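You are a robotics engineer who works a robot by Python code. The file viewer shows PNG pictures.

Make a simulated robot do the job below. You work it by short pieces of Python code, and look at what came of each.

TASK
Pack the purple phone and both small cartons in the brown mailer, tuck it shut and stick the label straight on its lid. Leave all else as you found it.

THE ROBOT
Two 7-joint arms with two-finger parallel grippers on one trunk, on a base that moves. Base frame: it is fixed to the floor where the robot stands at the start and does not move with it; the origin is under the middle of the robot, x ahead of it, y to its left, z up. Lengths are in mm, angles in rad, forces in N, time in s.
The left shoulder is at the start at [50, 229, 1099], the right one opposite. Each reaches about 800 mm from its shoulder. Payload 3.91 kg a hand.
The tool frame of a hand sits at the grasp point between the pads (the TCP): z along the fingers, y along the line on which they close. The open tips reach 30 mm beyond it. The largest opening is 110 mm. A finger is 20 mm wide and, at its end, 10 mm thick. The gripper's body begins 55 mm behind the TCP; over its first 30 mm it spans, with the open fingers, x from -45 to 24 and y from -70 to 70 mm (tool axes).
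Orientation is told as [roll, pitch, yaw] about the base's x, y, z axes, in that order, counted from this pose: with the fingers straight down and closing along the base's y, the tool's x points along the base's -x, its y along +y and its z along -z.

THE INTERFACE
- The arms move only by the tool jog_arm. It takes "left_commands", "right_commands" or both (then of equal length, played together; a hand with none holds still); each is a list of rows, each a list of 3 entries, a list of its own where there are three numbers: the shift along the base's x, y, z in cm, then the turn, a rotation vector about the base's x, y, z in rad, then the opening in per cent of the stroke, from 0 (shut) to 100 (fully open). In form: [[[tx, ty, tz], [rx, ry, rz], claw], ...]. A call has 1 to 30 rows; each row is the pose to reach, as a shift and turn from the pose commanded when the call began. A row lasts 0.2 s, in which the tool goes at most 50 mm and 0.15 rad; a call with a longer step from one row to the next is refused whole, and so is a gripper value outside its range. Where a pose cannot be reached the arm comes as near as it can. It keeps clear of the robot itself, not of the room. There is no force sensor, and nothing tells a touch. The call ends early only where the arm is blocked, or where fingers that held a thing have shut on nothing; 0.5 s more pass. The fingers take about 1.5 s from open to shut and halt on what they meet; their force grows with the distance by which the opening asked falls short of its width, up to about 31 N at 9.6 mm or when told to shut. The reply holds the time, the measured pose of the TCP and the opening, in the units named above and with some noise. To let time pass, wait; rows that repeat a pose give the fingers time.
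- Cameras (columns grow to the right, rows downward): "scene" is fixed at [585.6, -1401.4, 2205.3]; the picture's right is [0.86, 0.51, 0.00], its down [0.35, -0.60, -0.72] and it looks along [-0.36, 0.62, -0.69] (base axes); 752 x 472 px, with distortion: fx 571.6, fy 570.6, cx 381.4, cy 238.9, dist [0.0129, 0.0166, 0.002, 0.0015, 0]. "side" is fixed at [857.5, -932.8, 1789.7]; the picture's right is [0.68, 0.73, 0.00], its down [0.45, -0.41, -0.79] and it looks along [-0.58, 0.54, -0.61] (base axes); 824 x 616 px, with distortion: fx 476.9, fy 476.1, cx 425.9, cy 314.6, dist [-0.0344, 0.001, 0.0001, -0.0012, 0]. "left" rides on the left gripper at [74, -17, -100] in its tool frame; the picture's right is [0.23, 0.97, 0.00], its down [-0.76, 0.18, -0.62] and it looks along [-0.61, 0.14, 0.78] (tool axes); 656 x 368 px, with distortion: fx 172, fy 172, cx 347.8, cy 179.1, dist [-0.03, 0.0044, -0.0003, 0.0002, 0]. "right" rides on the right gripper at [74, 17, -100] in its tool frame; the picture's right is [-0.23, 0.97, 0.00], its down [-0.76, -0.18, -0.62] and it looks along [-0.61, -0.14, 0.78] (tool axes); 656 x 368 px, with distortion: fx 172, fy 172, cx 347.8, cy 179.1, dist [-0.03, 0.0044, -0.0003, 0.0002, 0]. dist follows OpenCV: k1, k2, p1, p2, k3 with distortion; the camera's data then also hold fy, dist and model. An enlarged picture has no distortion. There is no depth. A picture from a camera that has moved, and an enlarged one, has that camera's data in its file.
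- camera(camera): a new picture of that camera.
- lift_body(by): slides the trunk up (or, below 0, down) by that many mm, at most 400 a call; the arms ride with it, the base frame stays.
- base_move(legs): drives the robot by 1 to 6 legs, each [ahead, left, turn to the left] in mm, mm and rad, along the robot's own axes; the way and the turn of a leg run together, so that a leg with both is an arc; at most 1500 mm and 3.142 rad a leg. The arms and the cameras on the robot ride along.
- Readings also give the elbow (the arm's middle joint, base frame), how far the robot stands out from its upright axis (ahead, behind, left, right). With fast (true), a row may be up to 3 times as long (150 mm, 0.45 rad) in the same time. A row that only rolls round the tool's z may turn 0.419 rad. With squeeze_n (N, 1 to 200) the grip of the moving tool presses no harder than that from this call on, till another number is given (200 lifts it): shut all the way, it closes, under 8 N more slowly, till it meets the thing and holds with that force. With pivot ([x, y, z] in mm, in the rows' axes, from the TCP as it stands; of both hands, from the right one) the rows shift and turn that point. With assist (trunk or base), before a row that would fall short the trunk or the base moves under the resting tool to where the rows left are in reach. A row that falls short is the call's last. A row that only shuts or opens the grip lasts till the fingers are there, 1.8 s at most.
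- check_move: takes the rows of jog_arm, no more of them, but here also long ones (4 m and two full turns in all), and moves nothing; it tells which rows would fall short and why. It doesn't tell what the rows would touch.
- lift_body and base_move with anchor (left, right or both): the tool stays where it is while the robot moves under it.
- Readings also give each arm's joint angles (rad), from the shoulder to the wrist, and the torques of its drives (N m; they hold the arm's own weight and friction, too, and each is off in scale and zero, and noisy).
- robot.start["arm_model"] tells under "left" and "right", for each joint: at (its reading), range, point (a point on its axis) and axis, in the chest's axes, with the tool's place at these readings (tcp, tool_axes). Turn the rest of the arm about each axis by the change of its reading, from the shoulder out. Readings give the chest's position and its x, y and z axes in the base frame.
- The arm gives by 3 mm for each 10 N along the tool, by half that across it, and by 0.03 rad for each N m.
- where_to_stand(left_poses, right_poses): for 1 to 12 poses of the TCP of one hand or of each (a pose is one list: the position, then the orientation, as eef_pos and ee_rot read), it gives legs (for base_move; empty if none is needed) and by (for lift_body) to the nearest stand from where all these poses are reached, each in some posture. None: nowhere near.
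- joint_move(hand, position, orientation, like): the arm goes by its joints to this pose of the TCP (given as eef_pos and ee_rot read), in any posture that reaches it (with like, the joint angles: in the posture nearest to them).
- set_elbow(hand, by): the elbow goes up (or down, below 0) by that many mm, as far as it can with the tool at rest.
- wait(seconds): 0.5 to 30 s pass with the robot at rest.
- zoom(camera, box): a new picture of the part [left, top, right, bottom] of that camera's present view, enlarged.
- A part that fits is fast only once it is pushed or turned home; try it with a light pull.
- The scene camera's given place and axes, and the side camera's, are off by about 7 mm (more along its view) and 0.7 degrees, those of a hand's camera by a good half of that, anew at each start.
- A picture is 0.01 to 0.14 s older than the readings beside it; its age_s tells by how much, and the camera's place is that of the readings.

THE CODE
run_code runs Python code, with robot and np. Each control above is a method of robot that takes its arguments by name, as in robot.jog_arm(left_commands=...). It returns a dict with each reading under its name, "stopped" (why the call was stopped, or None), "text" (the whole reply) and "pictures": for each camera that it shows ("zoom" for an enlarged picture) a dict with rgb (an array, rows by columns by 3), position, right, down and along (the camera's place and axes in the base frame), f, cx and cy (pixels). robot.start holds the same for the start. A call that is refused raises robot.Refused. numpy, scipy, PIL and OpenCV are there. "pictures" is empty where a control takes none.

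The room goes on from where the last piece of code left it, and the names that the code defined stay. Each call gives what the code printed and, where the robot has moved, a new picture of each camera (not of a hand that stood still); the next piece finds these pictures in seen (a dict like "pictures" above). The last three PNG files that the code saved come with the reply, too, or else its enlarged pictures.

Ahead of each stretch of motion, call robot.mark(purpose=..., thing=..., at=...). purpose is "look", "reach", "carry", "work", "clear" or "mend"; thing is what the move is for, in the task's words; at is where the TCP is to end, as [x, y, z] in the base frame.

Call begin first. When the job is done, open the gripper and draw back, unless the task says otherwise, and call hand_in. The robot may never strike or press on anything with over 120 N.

Request:
begin()

```text
The code runs in /workdir/runs/start0.
time: 0.0
left_eef_pos: [381.0, 418.3, 1030.1]
left_ee_rot: [0.0, 0.0, 0.001]
left_finger_gap: 110.0
left_joint angles: [-0.222, 1.96, 0.339, 1.848, 1.963, -1.559, 0.384]
left_joint torques: [10.35, 7.01, 7.54, -2.19, 0.0, -0.04, 0.04]
left_elbow: [95.4, 510.5, 1215.0]
right_eef_pos: [467.8, -50.6, 1070.7]
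right_ee_rot: [0.0, -0.001, 0.0]
right_finger_gap: 110.1
right_joint angles: [1.775, 0.318, -1.335, 1.456, -1.403, 1.887, -1.955]
right_joint torques: [14.02, -1.63, 5.29, -0.39, -0.04, 0.02, -0.03]
right_elbow: [342.3, -308.6, 1163.9]
trunk travel left (down, up): [-319.0, 184.0]
robot x, y, heading: [0.9, 2.9, -0.001]
stands out: [513.0, 295.0, 582.0, 374.0]
chest position: [0.3, 0.2, 1099.8]
chest axes: [[1.0, 0.0, 0.0], [0.0, 1.0, 0.0], [0.0, 0.0, 1.0]]
at 0 s; pictures: scene, right, left, side
```

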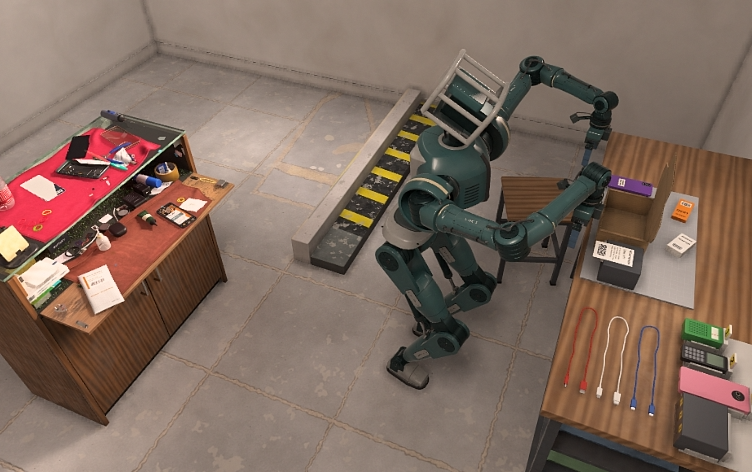

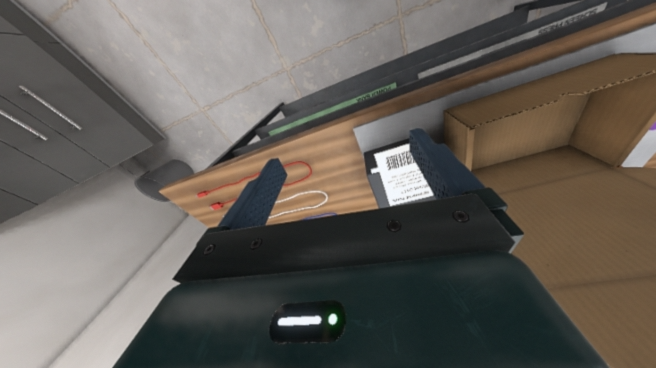

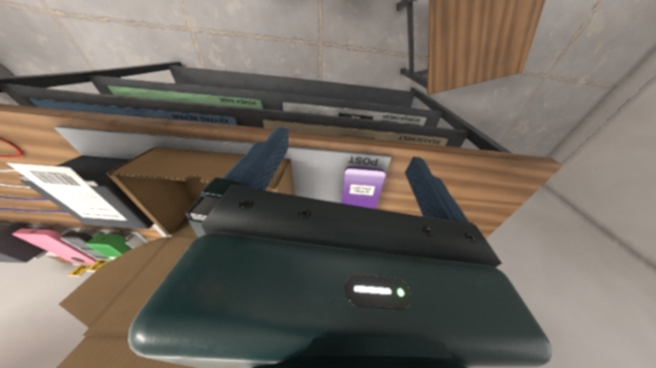

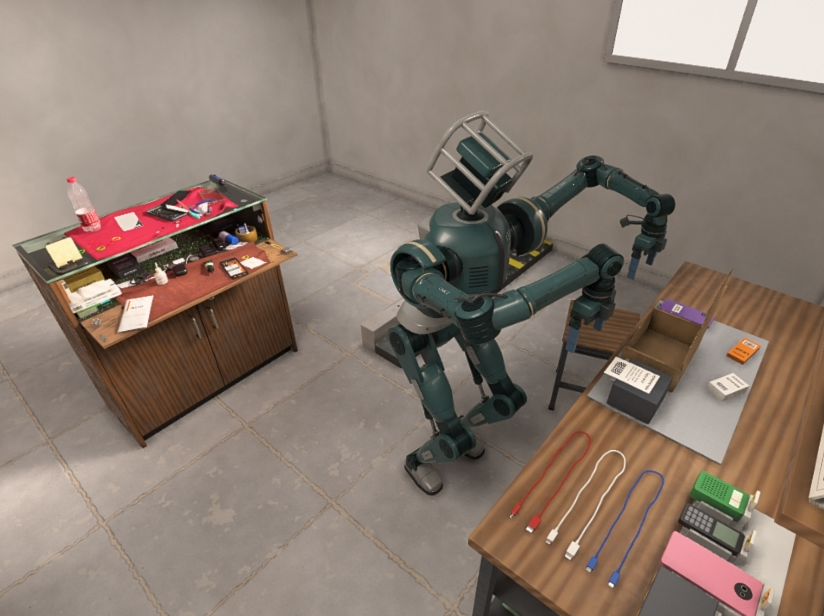

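```python
print(robot.start.keys())
for k,v in robot.start.items():
    if k not in('pictures',): print(k, v)
from PIL import Image
def save(p,name,scale=1):
    im=Image.fromarray(np.asarray(p['rgb']).astype('uint8'))
    if scale!=1: im=im.resize((im.width*scale,im.height*scale),Image.LANCZOS)
    im.save(name)
z1=robot.zoom(camera='side',box=[580,250,790,460])
z2=robot.zoom(camera='scene',box=[570,150,720,300])
print({k:v for k,v in z1['pictures']['zoom'].items() if k!='rgb'}, z1['pictures']['zoom']['rgb'].shape)
print({k:v for k,v in robot.start['pictures']['left'].items() if k!='rgb'})
save(z1['pictures']['zoom'],'a.png');save(z2['pictures']['zoom'],'b.png')
```

```text
dict_keys(['stopped', 'text', 'time', 'left_eef_pos', 'left_ee_rot', 'left_finger_gap', 'left_joint angles', 'left_joint torques', 'left_elbow', 'right_eef_pos', 'right_ee_rot', 'right_finger_gap', 'right_joint angles', 'right_joint torques', 'right_elbow', 'trunk travel left (down, up)', 'robot x, y, heading', 'stands out', 'chest position', 'chest axes', 'pictures', 'arm_model'])
stopped None
text time: 0.0
left_eef_pos: [381.0, 418.3, 1030.1]
left_ee_rot: [0.0, 0.0, 0.001]
left_finger_gap: 110.0
left_joint angles: [-0.222, 1.96, 0.339, 1.848, 1.963, -1.559, 0.384]
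left_joint torques: [10.35, 7.01, 7.54, -2.19, 0.0, -0.04, 0.04]
left_elbow: [95.4, 510.5, 1215.0]
right_eef_pos: [467.8, -50.6, 1070.7]
right_ee_rot: [0.0, -0.001, 0.0]
right_finger_gap: 110.1
right_joint angles: [1.775, 0.318, -1.335, 1.456, -1.403, 1.887, -1.955]
right_joint torques: [14.02, -1.63, 5.29, -0.39, -0.04, 0.02, -0.03]
right_elbow: [342.3, -308.6, 1163.9]
trunk travel left (down, up): [-319.0, 184.0]
robot x, y, heading: [0.9, 2.9, -0.001]
stands out: [513.0, 295.0, 582.0, 374.0]
chest position: [0.3, 0.2, 1099.8]
chest axes: [[1.0, 0.0, 0.0], [0.0, 1.0, 0.0], [0.0, 0.0, 1.0]]
time 0.0
left_eef_pos [381.0, 418.3, 1030.1]
left_ee_rot [0.0, 0.0, 0.001]
left_finger_gap 110.0
left_joint angles [-0.222, 1.96, 0.339, 1.848, 1.963, -1.559, 0.384]
left_joint torques [10.35, 7.01, 7.54, -2.19, 0.0, -0.04, 0.04]
left_elbow [95.4, 510.5, 1215.0]
right_eef_pos [467.8, -50.6, 1070.7]
right_ee_rot [0.0, -0.001, 0.0]
right_finger_gap 110.1
right_joint angles [1.775, 0.318, -1.335, 1.456, -1.403, 1.887, -1.955]
right_joint torques [14.02, -1.63, 5.29, -0.39, -0.04, 0.02, -0.03]
right_elbow [342.3, -308.6, 1163.9]
trunk travel left (down, up) [-319.0, 184.0]
robot x, y, heading [0.9, 2.9, -0.001]
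stands out [513.0, 295.0, 582.0, 374.0]
chest position [0.3, 0.2, 1099.8]
chest axes [[1.0, 0.0, 0.0], [0.0, 1.0, 0.0], [0.0, 0.0, 1.0]]
arm_model {'left': {'at': [-0.22218, 1.9607, 0.33877, 1.84761, 1.96297, -1.55788, 0.38415], 'range': [[-1.15192, 2.96706], [-0.40143, 2.56563], [-2.56563, 2.56563], [0.03491, 2.51327], [-2.86234, 2.86234], [-2.00713, 2.00713], [-3.00197, 3.00197]], 'point': [[50.0, 164.6, 0.0], [50.0, 229.0, 0.0], [57.8, 315.0, 34.5], [95.7, 513.2, 116.8], [191.7, 494.4, 123.2], [380.9, 418.0, 120.6], [380.9, 418.0, 65.6]], 'axis': [[0.0, -1.0, 0.0], [0.9754, 0.0, -0.2204], [-0.0838, -0.9249, -0.3708], [0.1319, 0.3585, -0.9242], [-0.9272, 0.3744, 0.0129], [-0.3744, -0.9273, 0.0005], [0.0001, 0.0005, 1.0]], 'slides': [False, False, False, False, False, False, False], 'tcp': [380.9, 417.9, -69.4], 'tool_axes': [[-1.0, -0.0004, 0.0001], [-0.0004, 1.0, -0.0005], [-0.0001, -0.0005, -1.0]]}, 'right': {'at': [1.775, 0.31817, -1.33588, 1.4556, -1.40359, 1.88583, -1.95425], 'range': [[-1.15192, 2.96706], [-0.40143, 2.56563], [-2.56563, 2.56563], [0.03491, 2.51327], [-2.86234, 2.86234], [-2.00713, 2.00713], [-3.00197, 3.00197]], 'point': [[50.0, -164.6, 0.0], [50.0, -229.0, 0.0], [136.5, -258.1, 17.9], [343.3, -307.5, 65.5], [395.4, -231.2, 98.4], [468.0, -51.4, 161.7], [468.0, -51.4, 106.7]], 'axis': [[0.0, -1.0, 0.0], [0.2028, 0.0, -0.9792], [0.9301, -0.3128, 0.1927], [-0.2686, -0.2212, 0.9375], [0.356, 0.8816, 0.3099], [-0.9273, 0.3743, 0.0002], [-0.0001, 0.0001, -1.0]], 'slides': [False, False, False, False, False, False, False], 'tcp': [468.0, -51.3, -28.3], 'tool_axes': [[-1.0, 0.0002, 0.0001], [0.0002, 1.0, 0.0001], [-0.0001, 0.0001, -1.0]]}}
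{'position': array([ 857.5, -932.8, 1789.7]), 'right': array([0.6791, 0.7341, 0.    ]), 'down': array([ 0.448 , -0.4145, -0.7921]), 'along': array([-0.5815,  0.5379, -0.6103]), 'f': 1355.6, 'cx': -340.0, 'cy': 188.3, 'age_s': 0.061} (613, 824, 3)
{'position': array([ 307.6,  401.1, 1129.3]), 'right': array([-2.274e-01,  9.738e-01, -7.000e-04]), 'down': array([0.7615, 0.1783, 0.6231]), 'along': array([ 0.607 ,  0.1412, -0.7821]), 'f': 172.0, 'cx': 347.8, 'cy': 179.1, 'fy': 172.0, 'dist': array([-0.03  ,  0.0044, -0.0003,  0.0002,  0.    ]), 'model': 'radial', 'age_s': 0.024}
at 0 s; pictures: a.png, b.png
```

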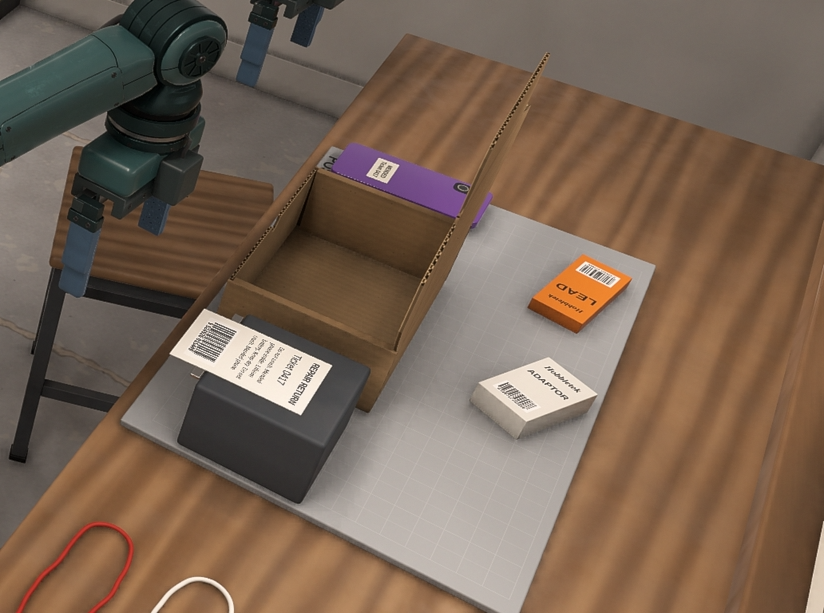

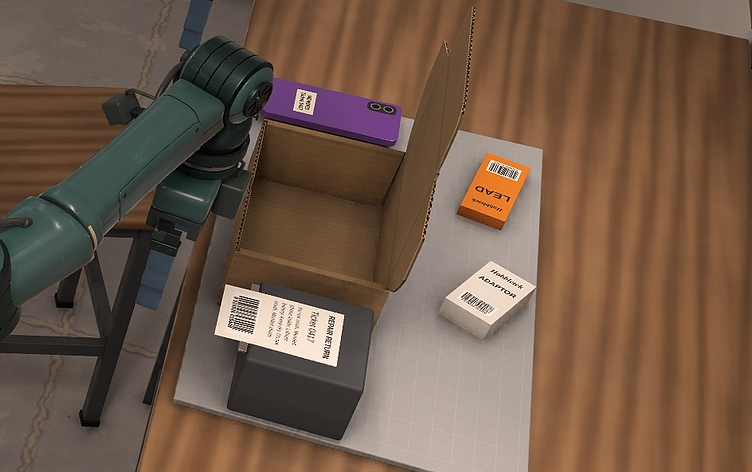

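```python
Z={}
def zoom(cam,box,name):
    r=robot.zoom(camera=cam,box=box); Z[name]=r['pictures']['zoom']; save(Z[name],name+'.png'); return Z[name]
zoom('side',[610,260,750,400],'s1')
zoom('scene',[580,155,700,265],'c1')
zoom('side',[590,335,700,435],'s2')
for k in Z: print(k,Z[k]['rgb'].shape,Z[k]['f'],Z[k]['cx'],Z[k]['cy'])
```

```text
s1 (613, 824, 3) 2045.4 -694.8 239.1
c1 (472, 752, 3) 2451.6 -726.3 360.1
s2 (613, 824, 3) 2869.1 -922.4 -123.5
at 0 s; pictures: s1.png, c1.png, s2.png
```

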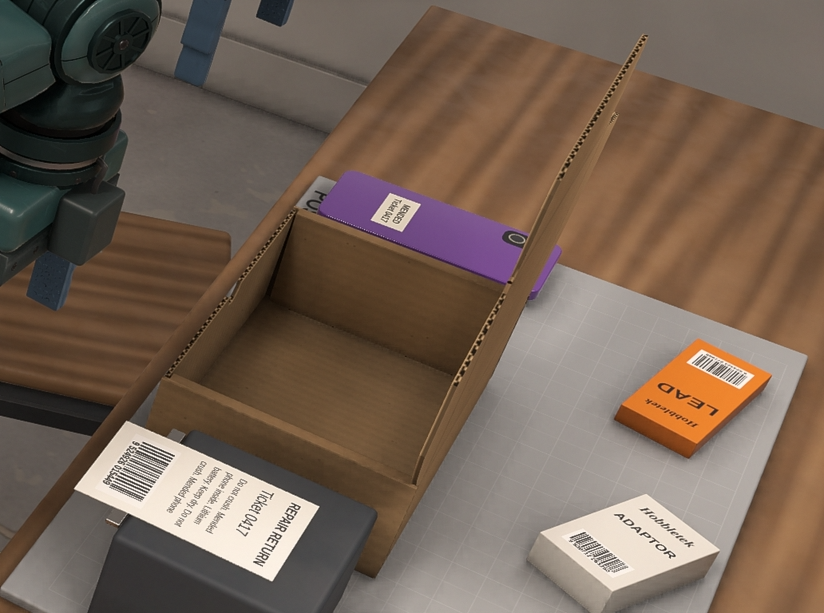

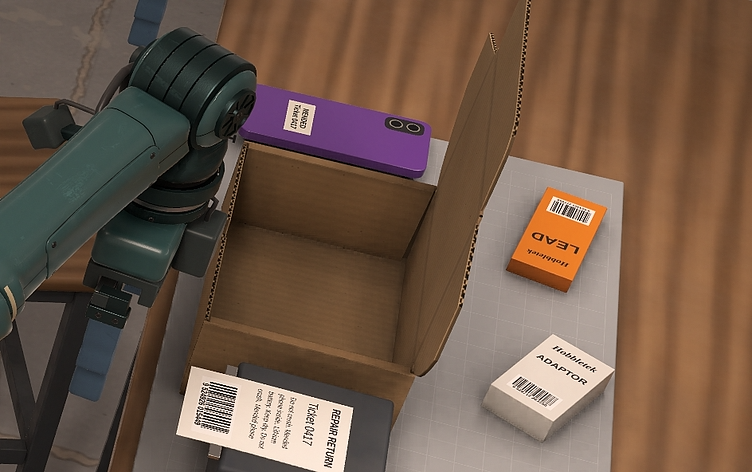

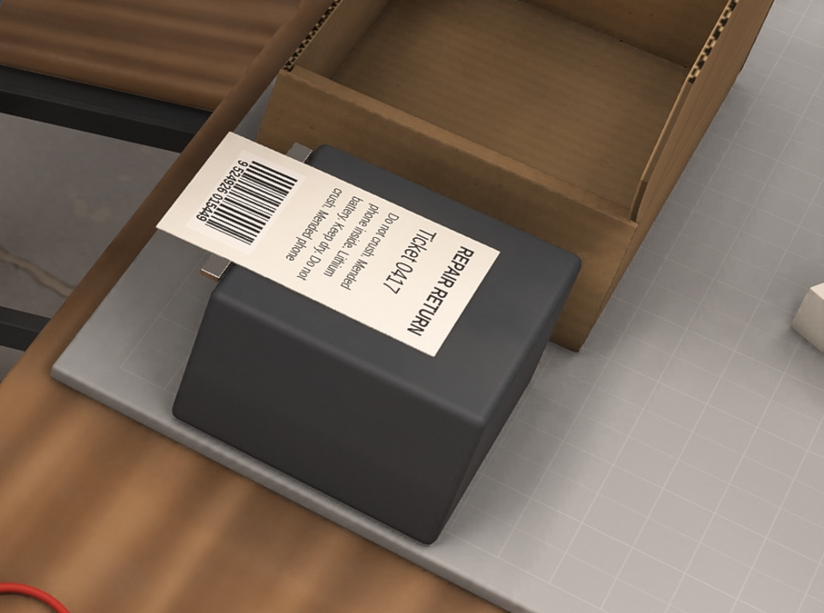

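```python
zoom('scene',[625,150,705,250],'c2')
zoom('right',[420,20,656,368],'r1')
zoom('left',[0,120,260,368],'l1')
for k in Z: print(k,Z[k]['rgb'].shape,Z[k]['f'],Z[k]['cx'],Z[k]['cy'])
```

```text
s1 (613, 824, 3) 2045.4 -694.8 239.1
c1 (472, 752, 3) 2451.6 -726.3 360.1
s2 (613, 824, 3) 2869.1 -922.4 -123.5
c2 (472, 752, 3) 2699.4 -954.5 420.0
r1 (373, 656, 3) 175.7 281.5 169.9
l1 (373, 656, 3) 245.8 523.7 87.9
at 0 s; pictures: c2.png, r1.png, l1.png
```

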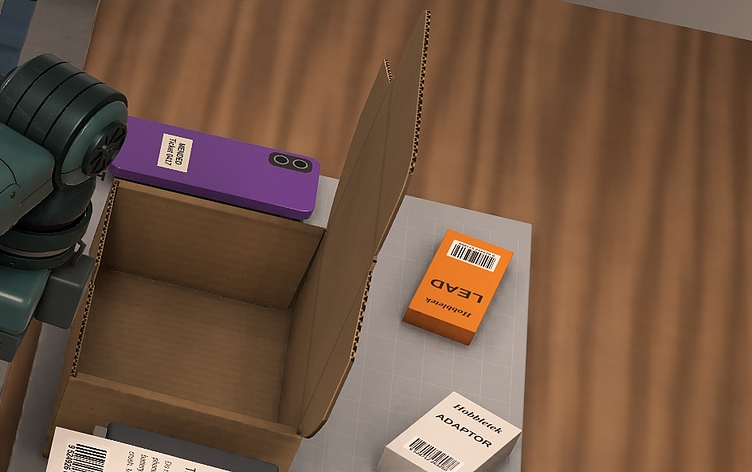

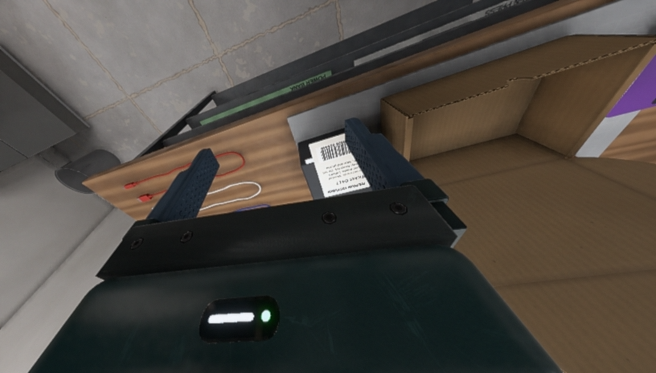

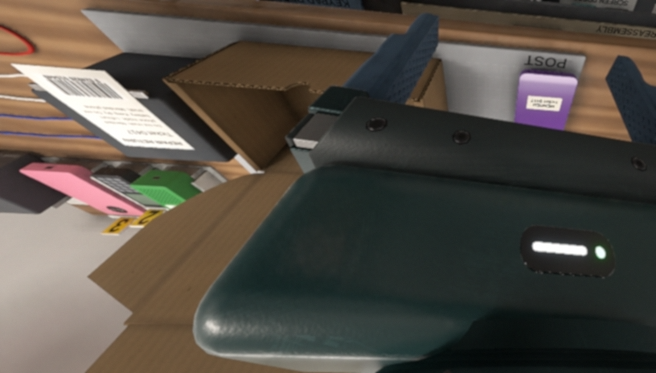

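```python
import cv2
def up(name,box,sc,out):
    im=Image.fromarray(Z[name]['rgb'].astype('uint8')).crop(box); im=im.resize((int(im.width*sc),int(im.height*sc)),Image.LANCZOS); im.save(out)
r=robot.zoom(camera='scene',box=[630,152,690,212]);Z['c3']=r['pictures']['zoom']
r=robot.zoom(camera='scene',box=[610,190,680,260]);Z['c4']=r['pictures']['zoom']
r=robot.zoom(camera='side',box=[660,265,750,365]);Z['s3']=r['pictures']['zoom']
for k in ['c3','c4','s3']: print(k,Z[k]['rgb'].shape,Z[k]['f'],Z[k]['cx'],Z[k]['cy']); save(Z[k],k+'.png',2)
for k in ['r1','l1']: print({a:b for a,b in Z[k].items() if a!='rgb'})
print({a:b for a,b in robot.start['pictures']['right'].items() if a!='rgb'})
```

```text
c3 (472, 752, 3) 4500.2 -1803.9 684.2
c4 (472, 752, 3) 3860.4 -1393.9 330.8
s3 (613, 824, 3) 2864.2 -1290.7 304.2
{'position': array([ 394.1,  -35. , 1171. ]), 'right': array([ 2.275e-01,  9.738e-01, -4.000e-04]), 'down': array([ 0.7611, -0.1775,  0.6239]), 'along': array([ 0.6075, -0.1423, -0.7815]), 'f': 175.7, 'cx': 281.5, 'cy': 169.9, 'age_s': 0.037}
{'position': array([ 307.6,  401.1, 1129.3]), 'right': array([-2.274e-01,  9.738e-01, -7.000e-04]), 'down': array([0.7615, 0.1783, 0.6231]), 'along': array([ 0.607 ,  0.1412, -0.7821]), 'f': 245.8, 'cx': 523.7, 'cy': 87.9, 'age_s': 0.024}
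{'position': array([ 394.1,  -35. , 1171. ]), 'right': array([ 2.275e-01,  9.738e-01, -4.000e-04]), 'down': array([ 0.7611, -0.1775,  0.6239]), 'along': array([ 0.6075, -0.1423, -0.7815]), 'f': 172.0, 'cx': 347.8, 'cy': 179.1, 'fy': 172.0, 'dist': array([-0.03  ,  0.0044, -0.0003,  0.0002,  0.    ]), 'model': 'radial', 'age_s': 0.037}
at 0 s; pictures: c3.png, c4.png, s3.png
```

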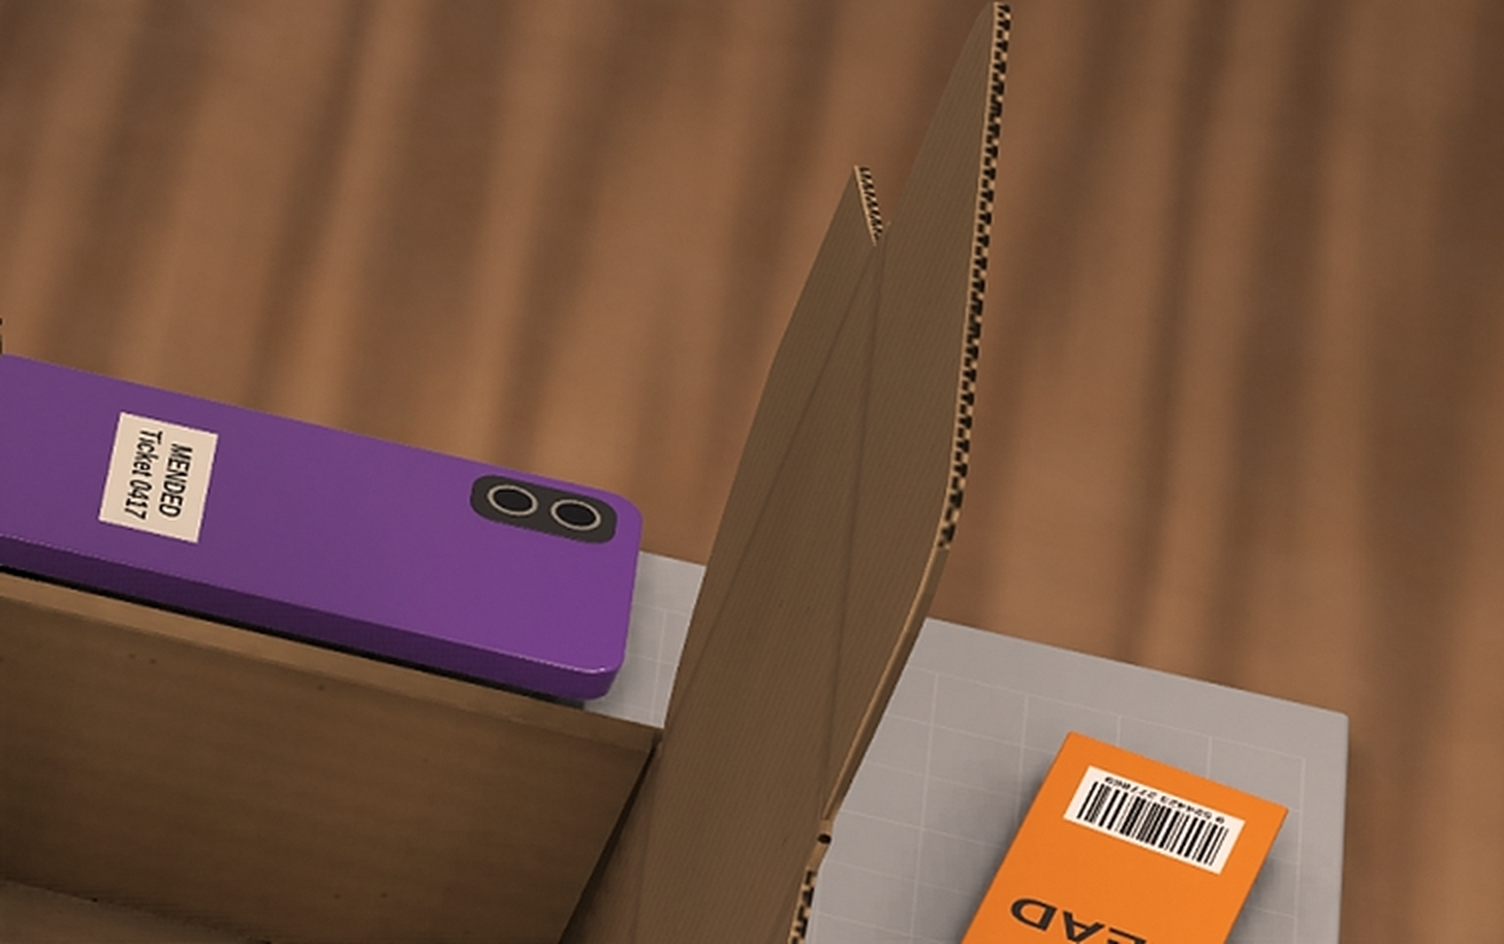

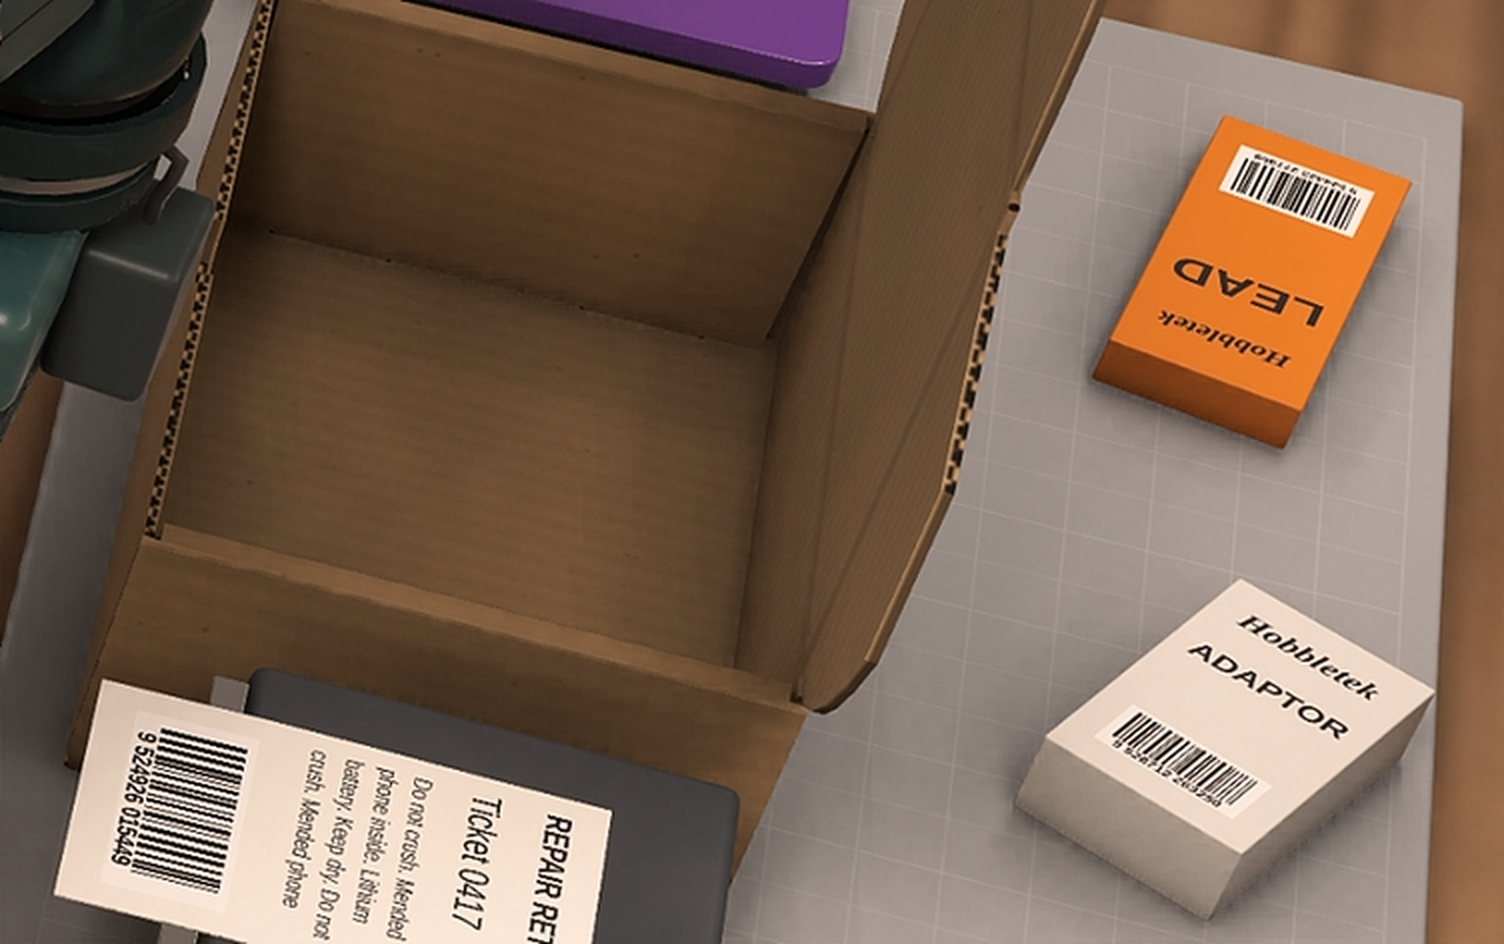

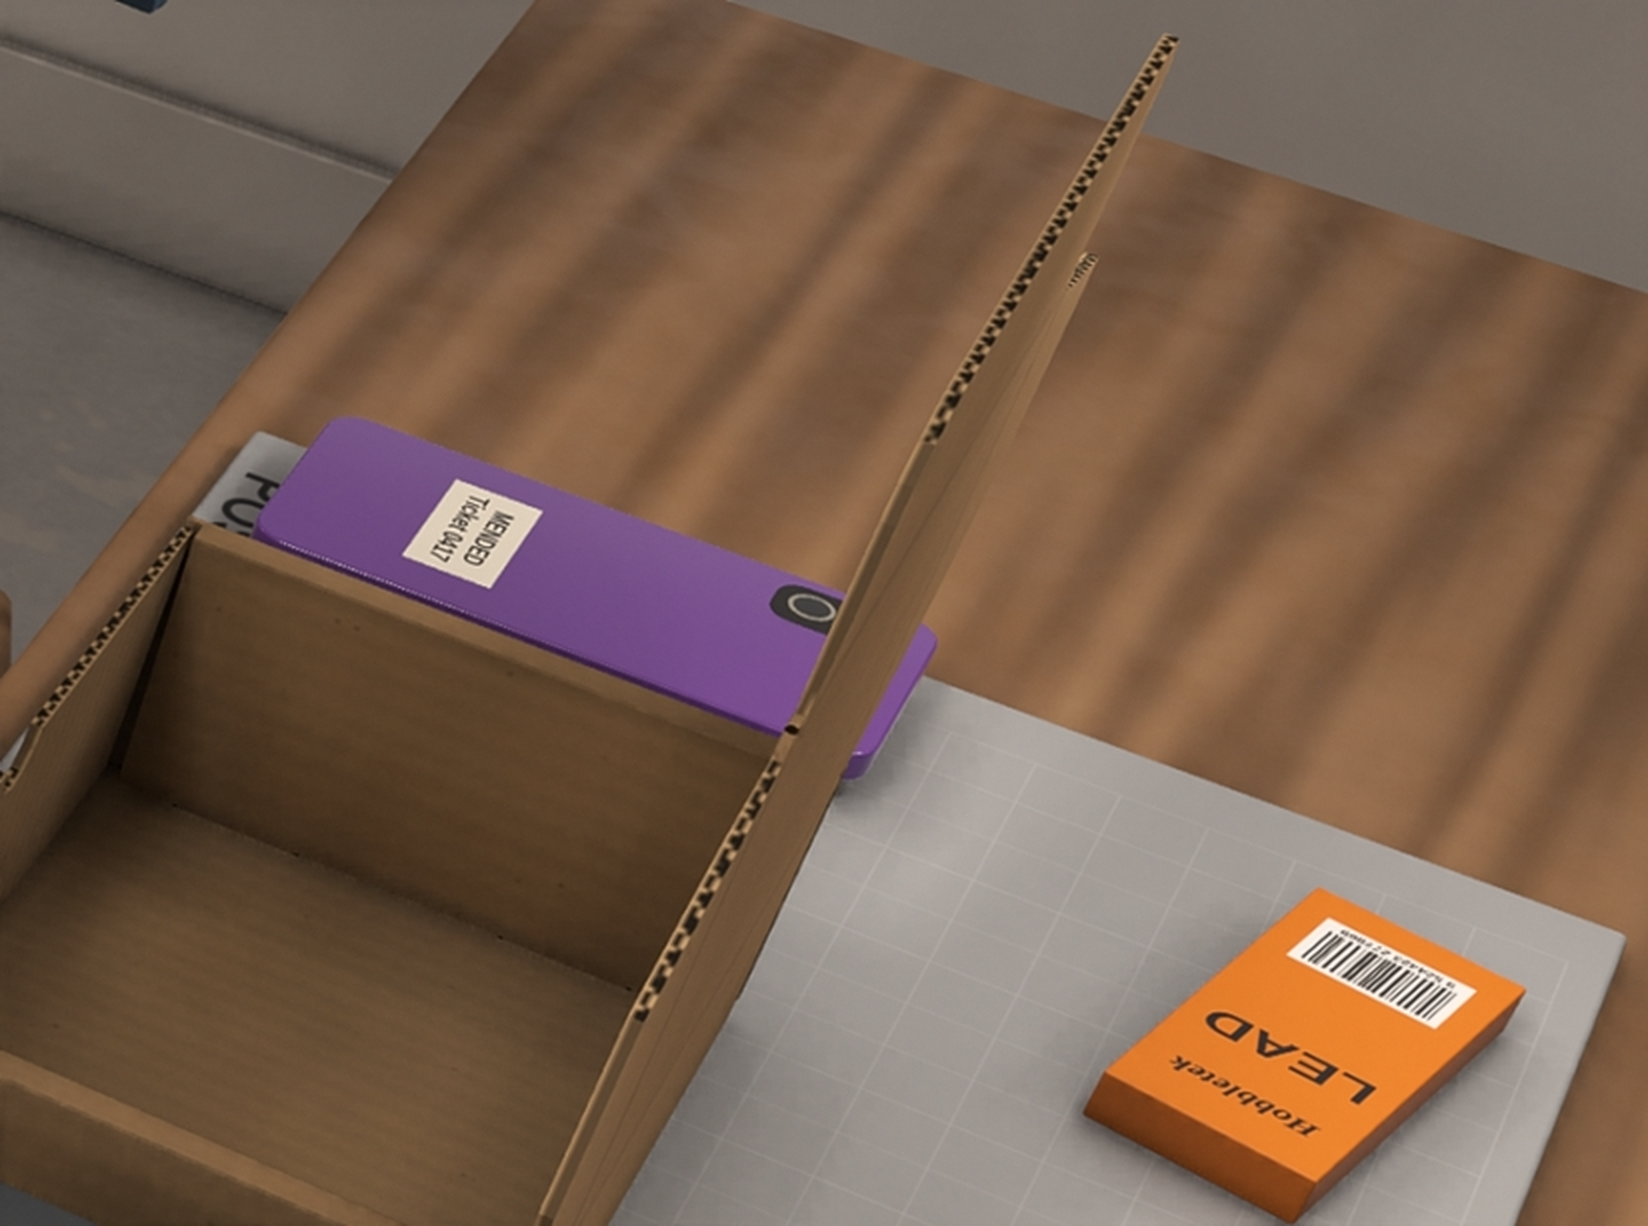

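```python
def zoom(cam,box,name,sc=1):
    r=robot.zoom(camera=cam,box=box); Z[name]=r['pictures']['zoom']; Z[name]['cam']=cam; save(Z[name],name+'.png',sc); return Z[name]
for k in Z: Z[k]['cam']={'s':'side','c':'scene','r':'right','l':'left'}[k[0]]
for k in ['scene','side','left','right']:
    Z[k+'0']=dict(robot.start['pictures'][k]); Z[k+'0']['cam']=k
zoom('side',[555,245,675,360],'s4',2)
zoom('scene',[550,135,620,255],'c5',2)
zoom('scene',[585,225,700,315],'c6',2)
```

```text
at 0 s; pictures: s4.png, c5.png, c6.png
```

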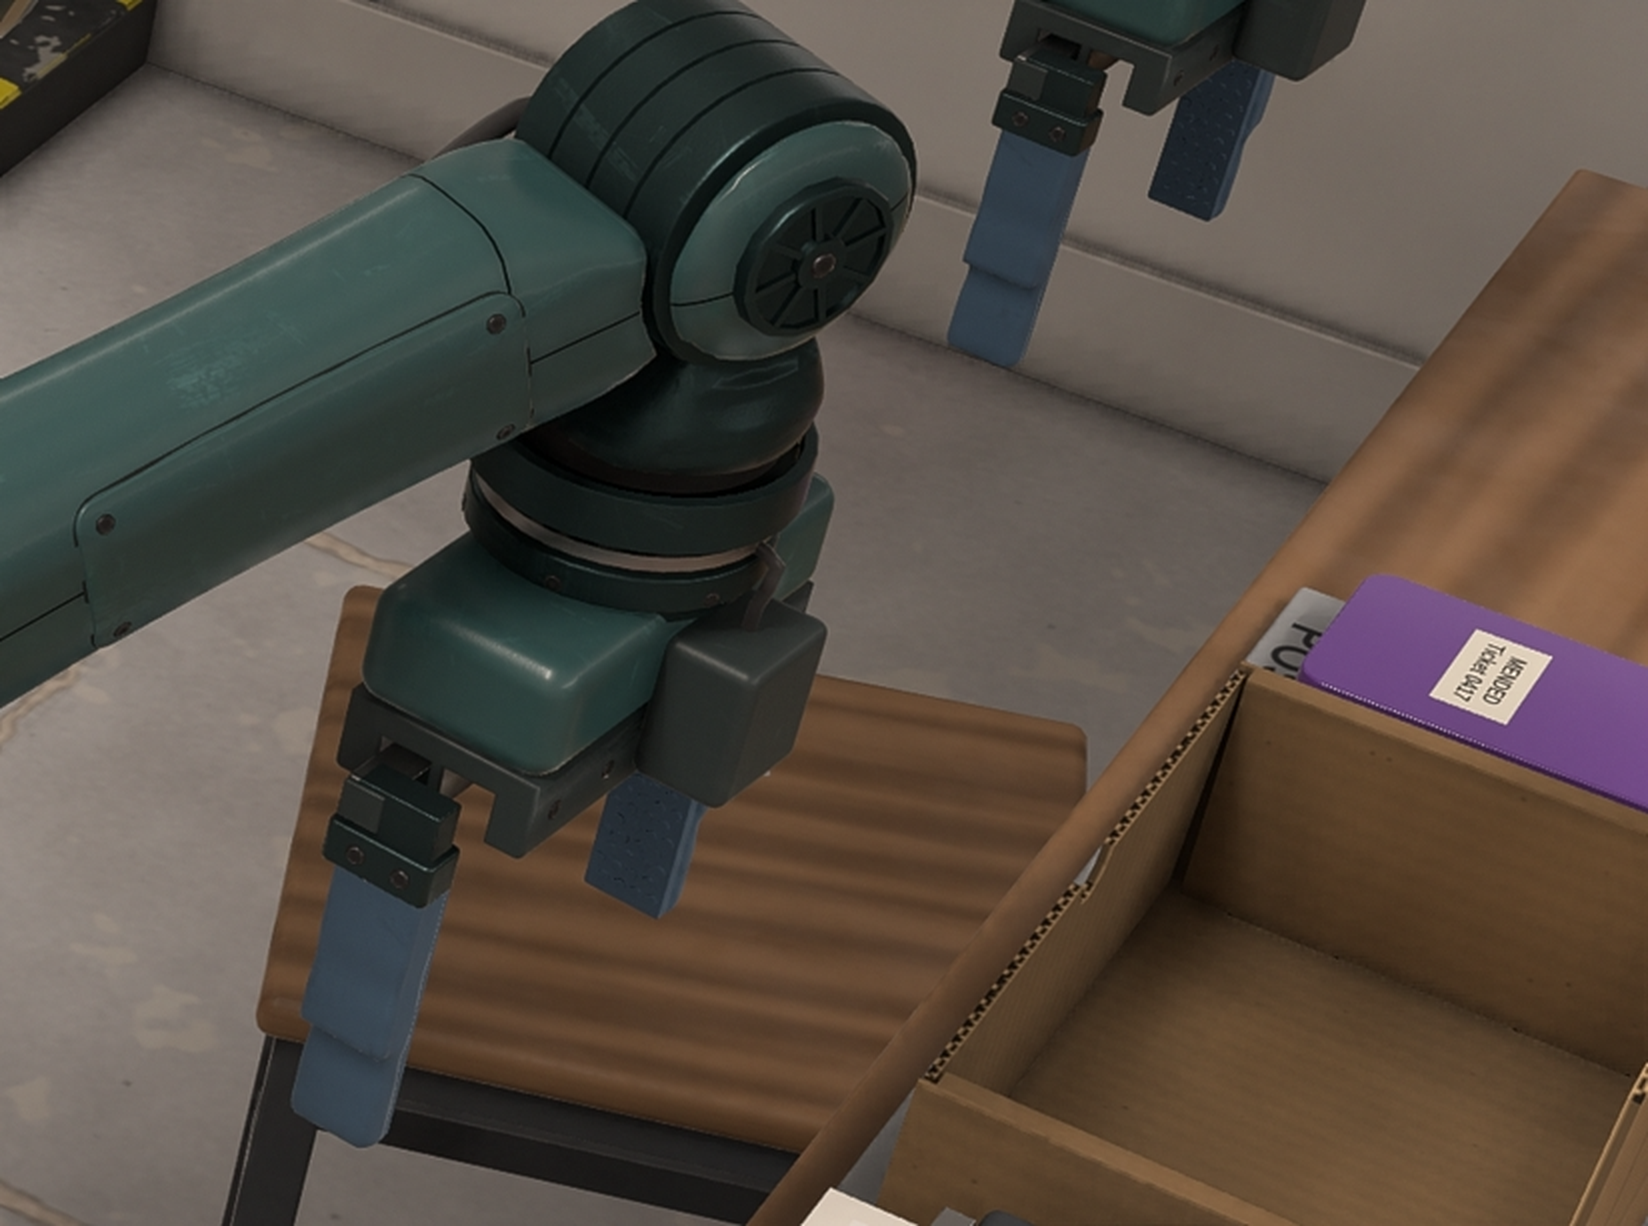

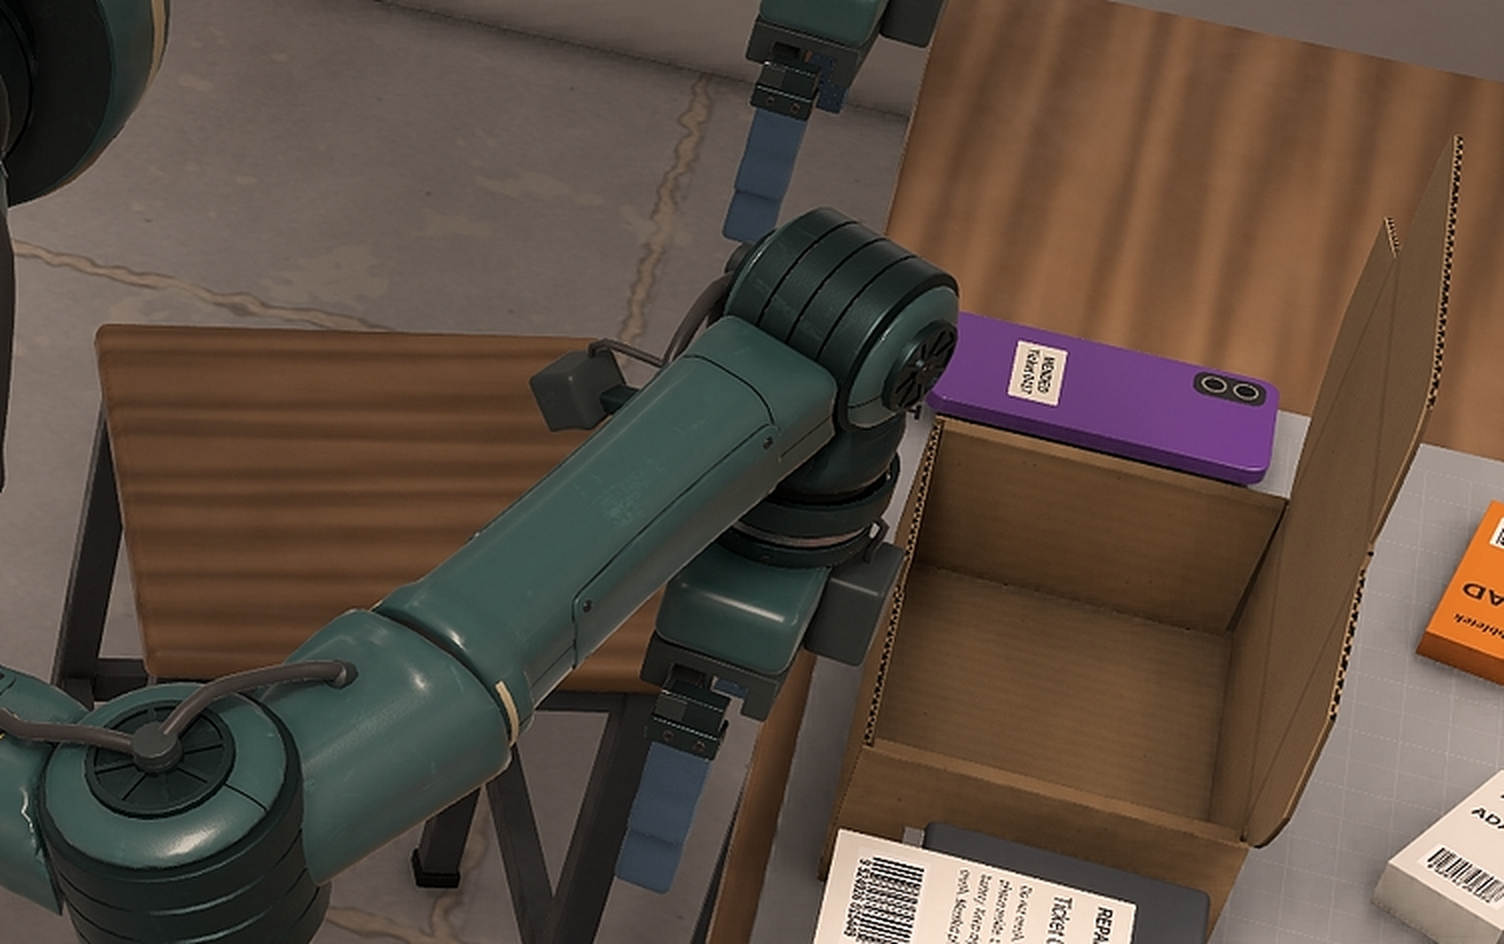

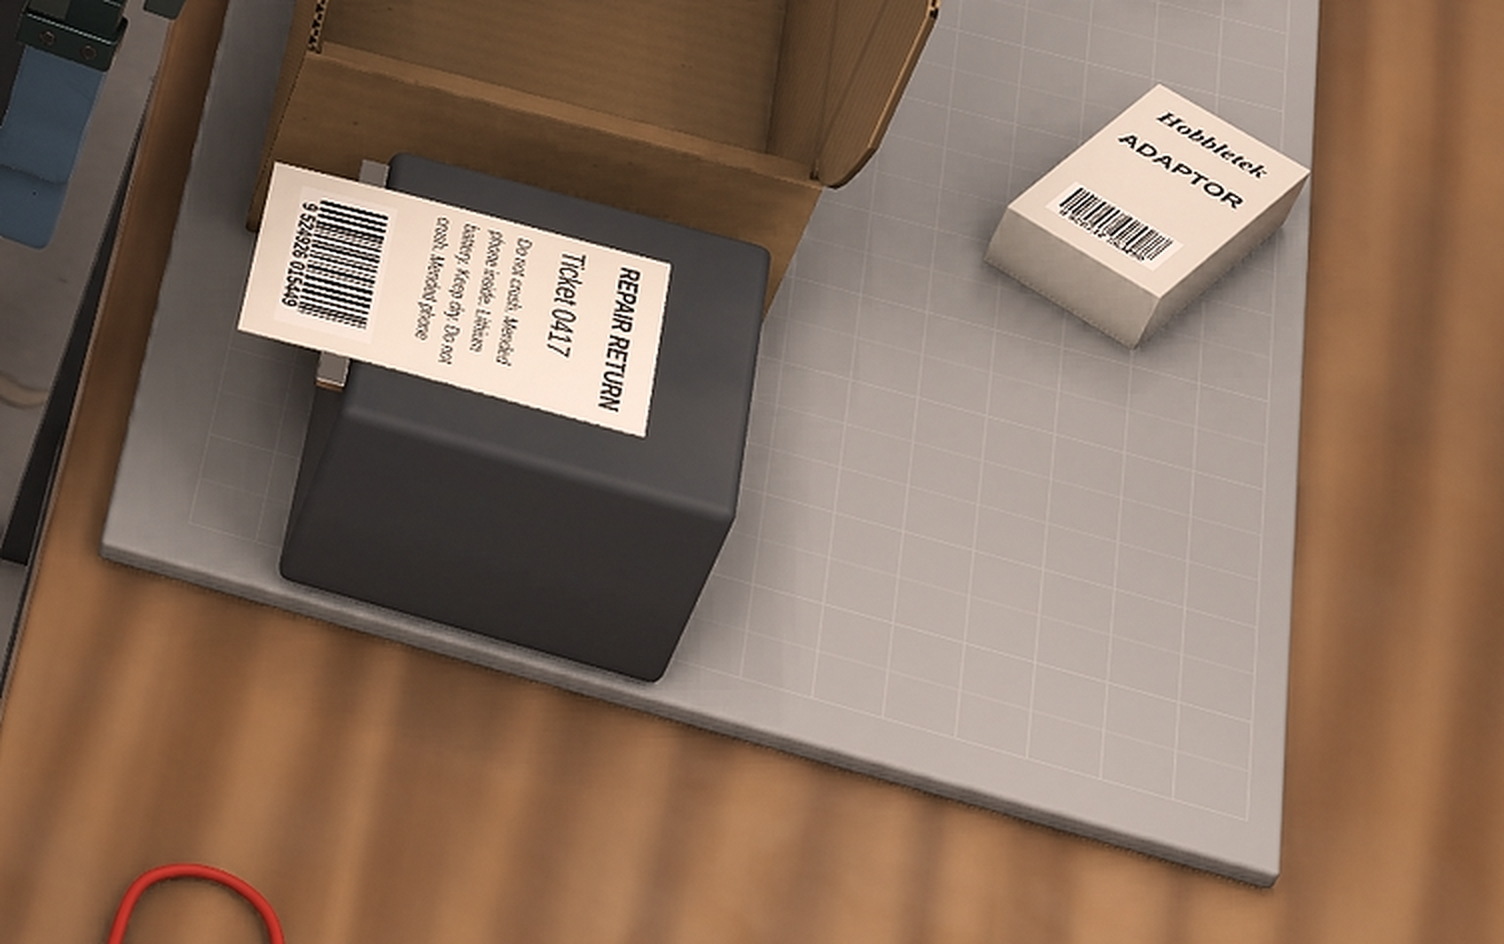

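```python
zoom('right',[340,100,500,215],'r2',2)
zoom('right',[520,30,656,190],'r3',2)
zoom('left',[0,115,180,240],'l2',2)
```

```text
at 0 s; pictures: r2.png, r3.png, l2.png
```

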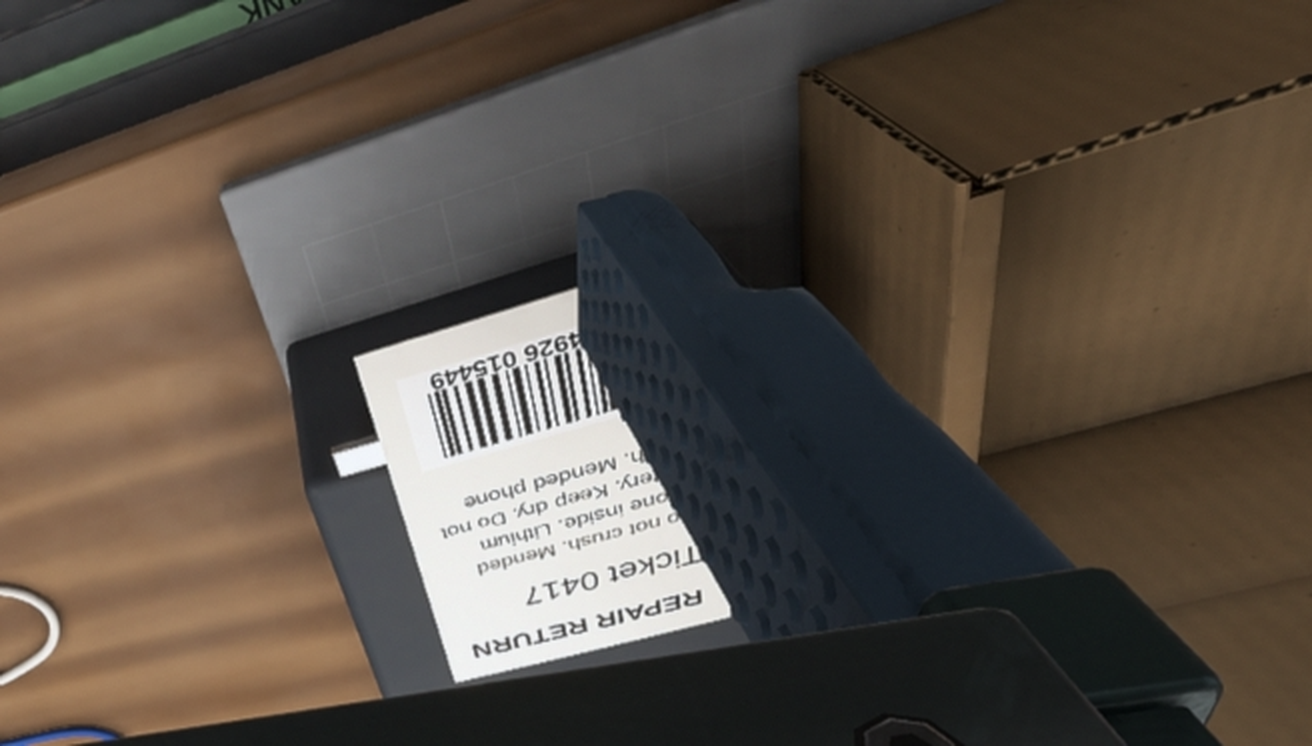

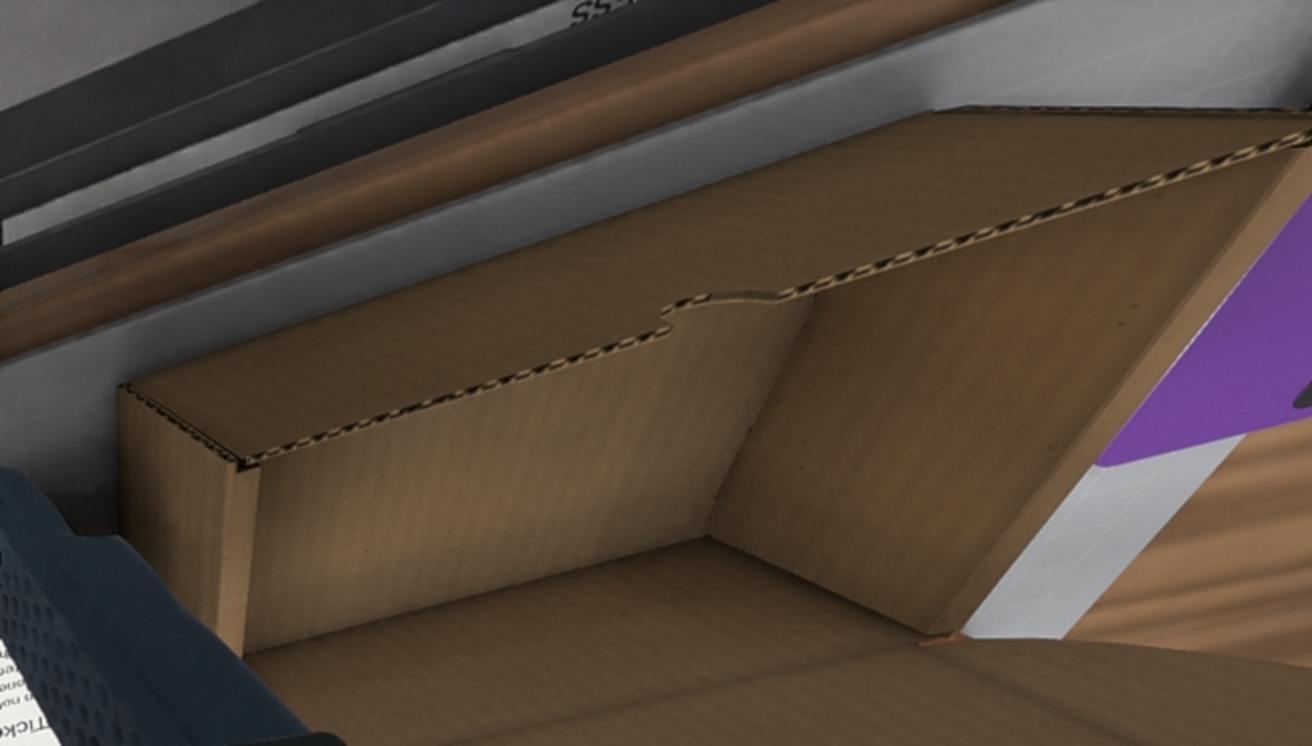

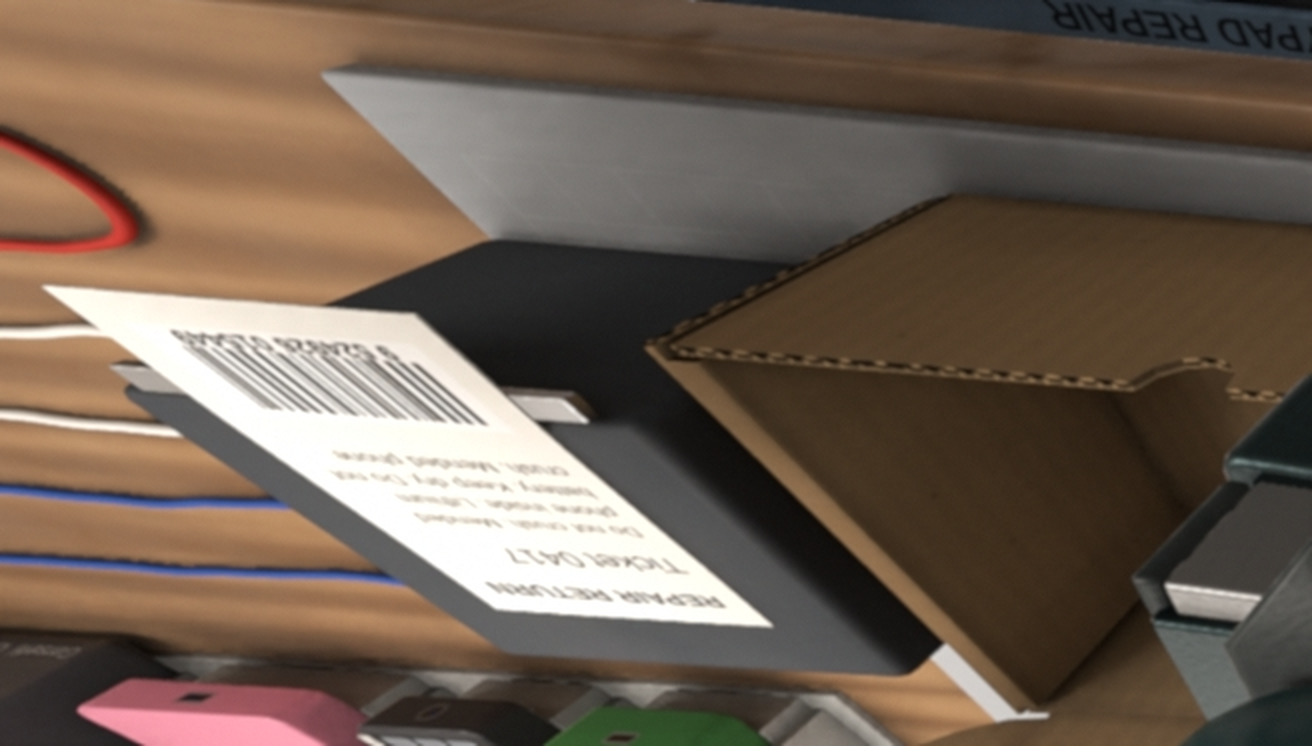

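```python
zoom('left',[270,120,430,215],'l3',2)
zoom('left',[30,215,200,368],'l4',2)
zoom('side',[660,355,780,470],'s5',2)
```

```text
at 0 s; pictures: l3.png, l4.png, s5.png
```

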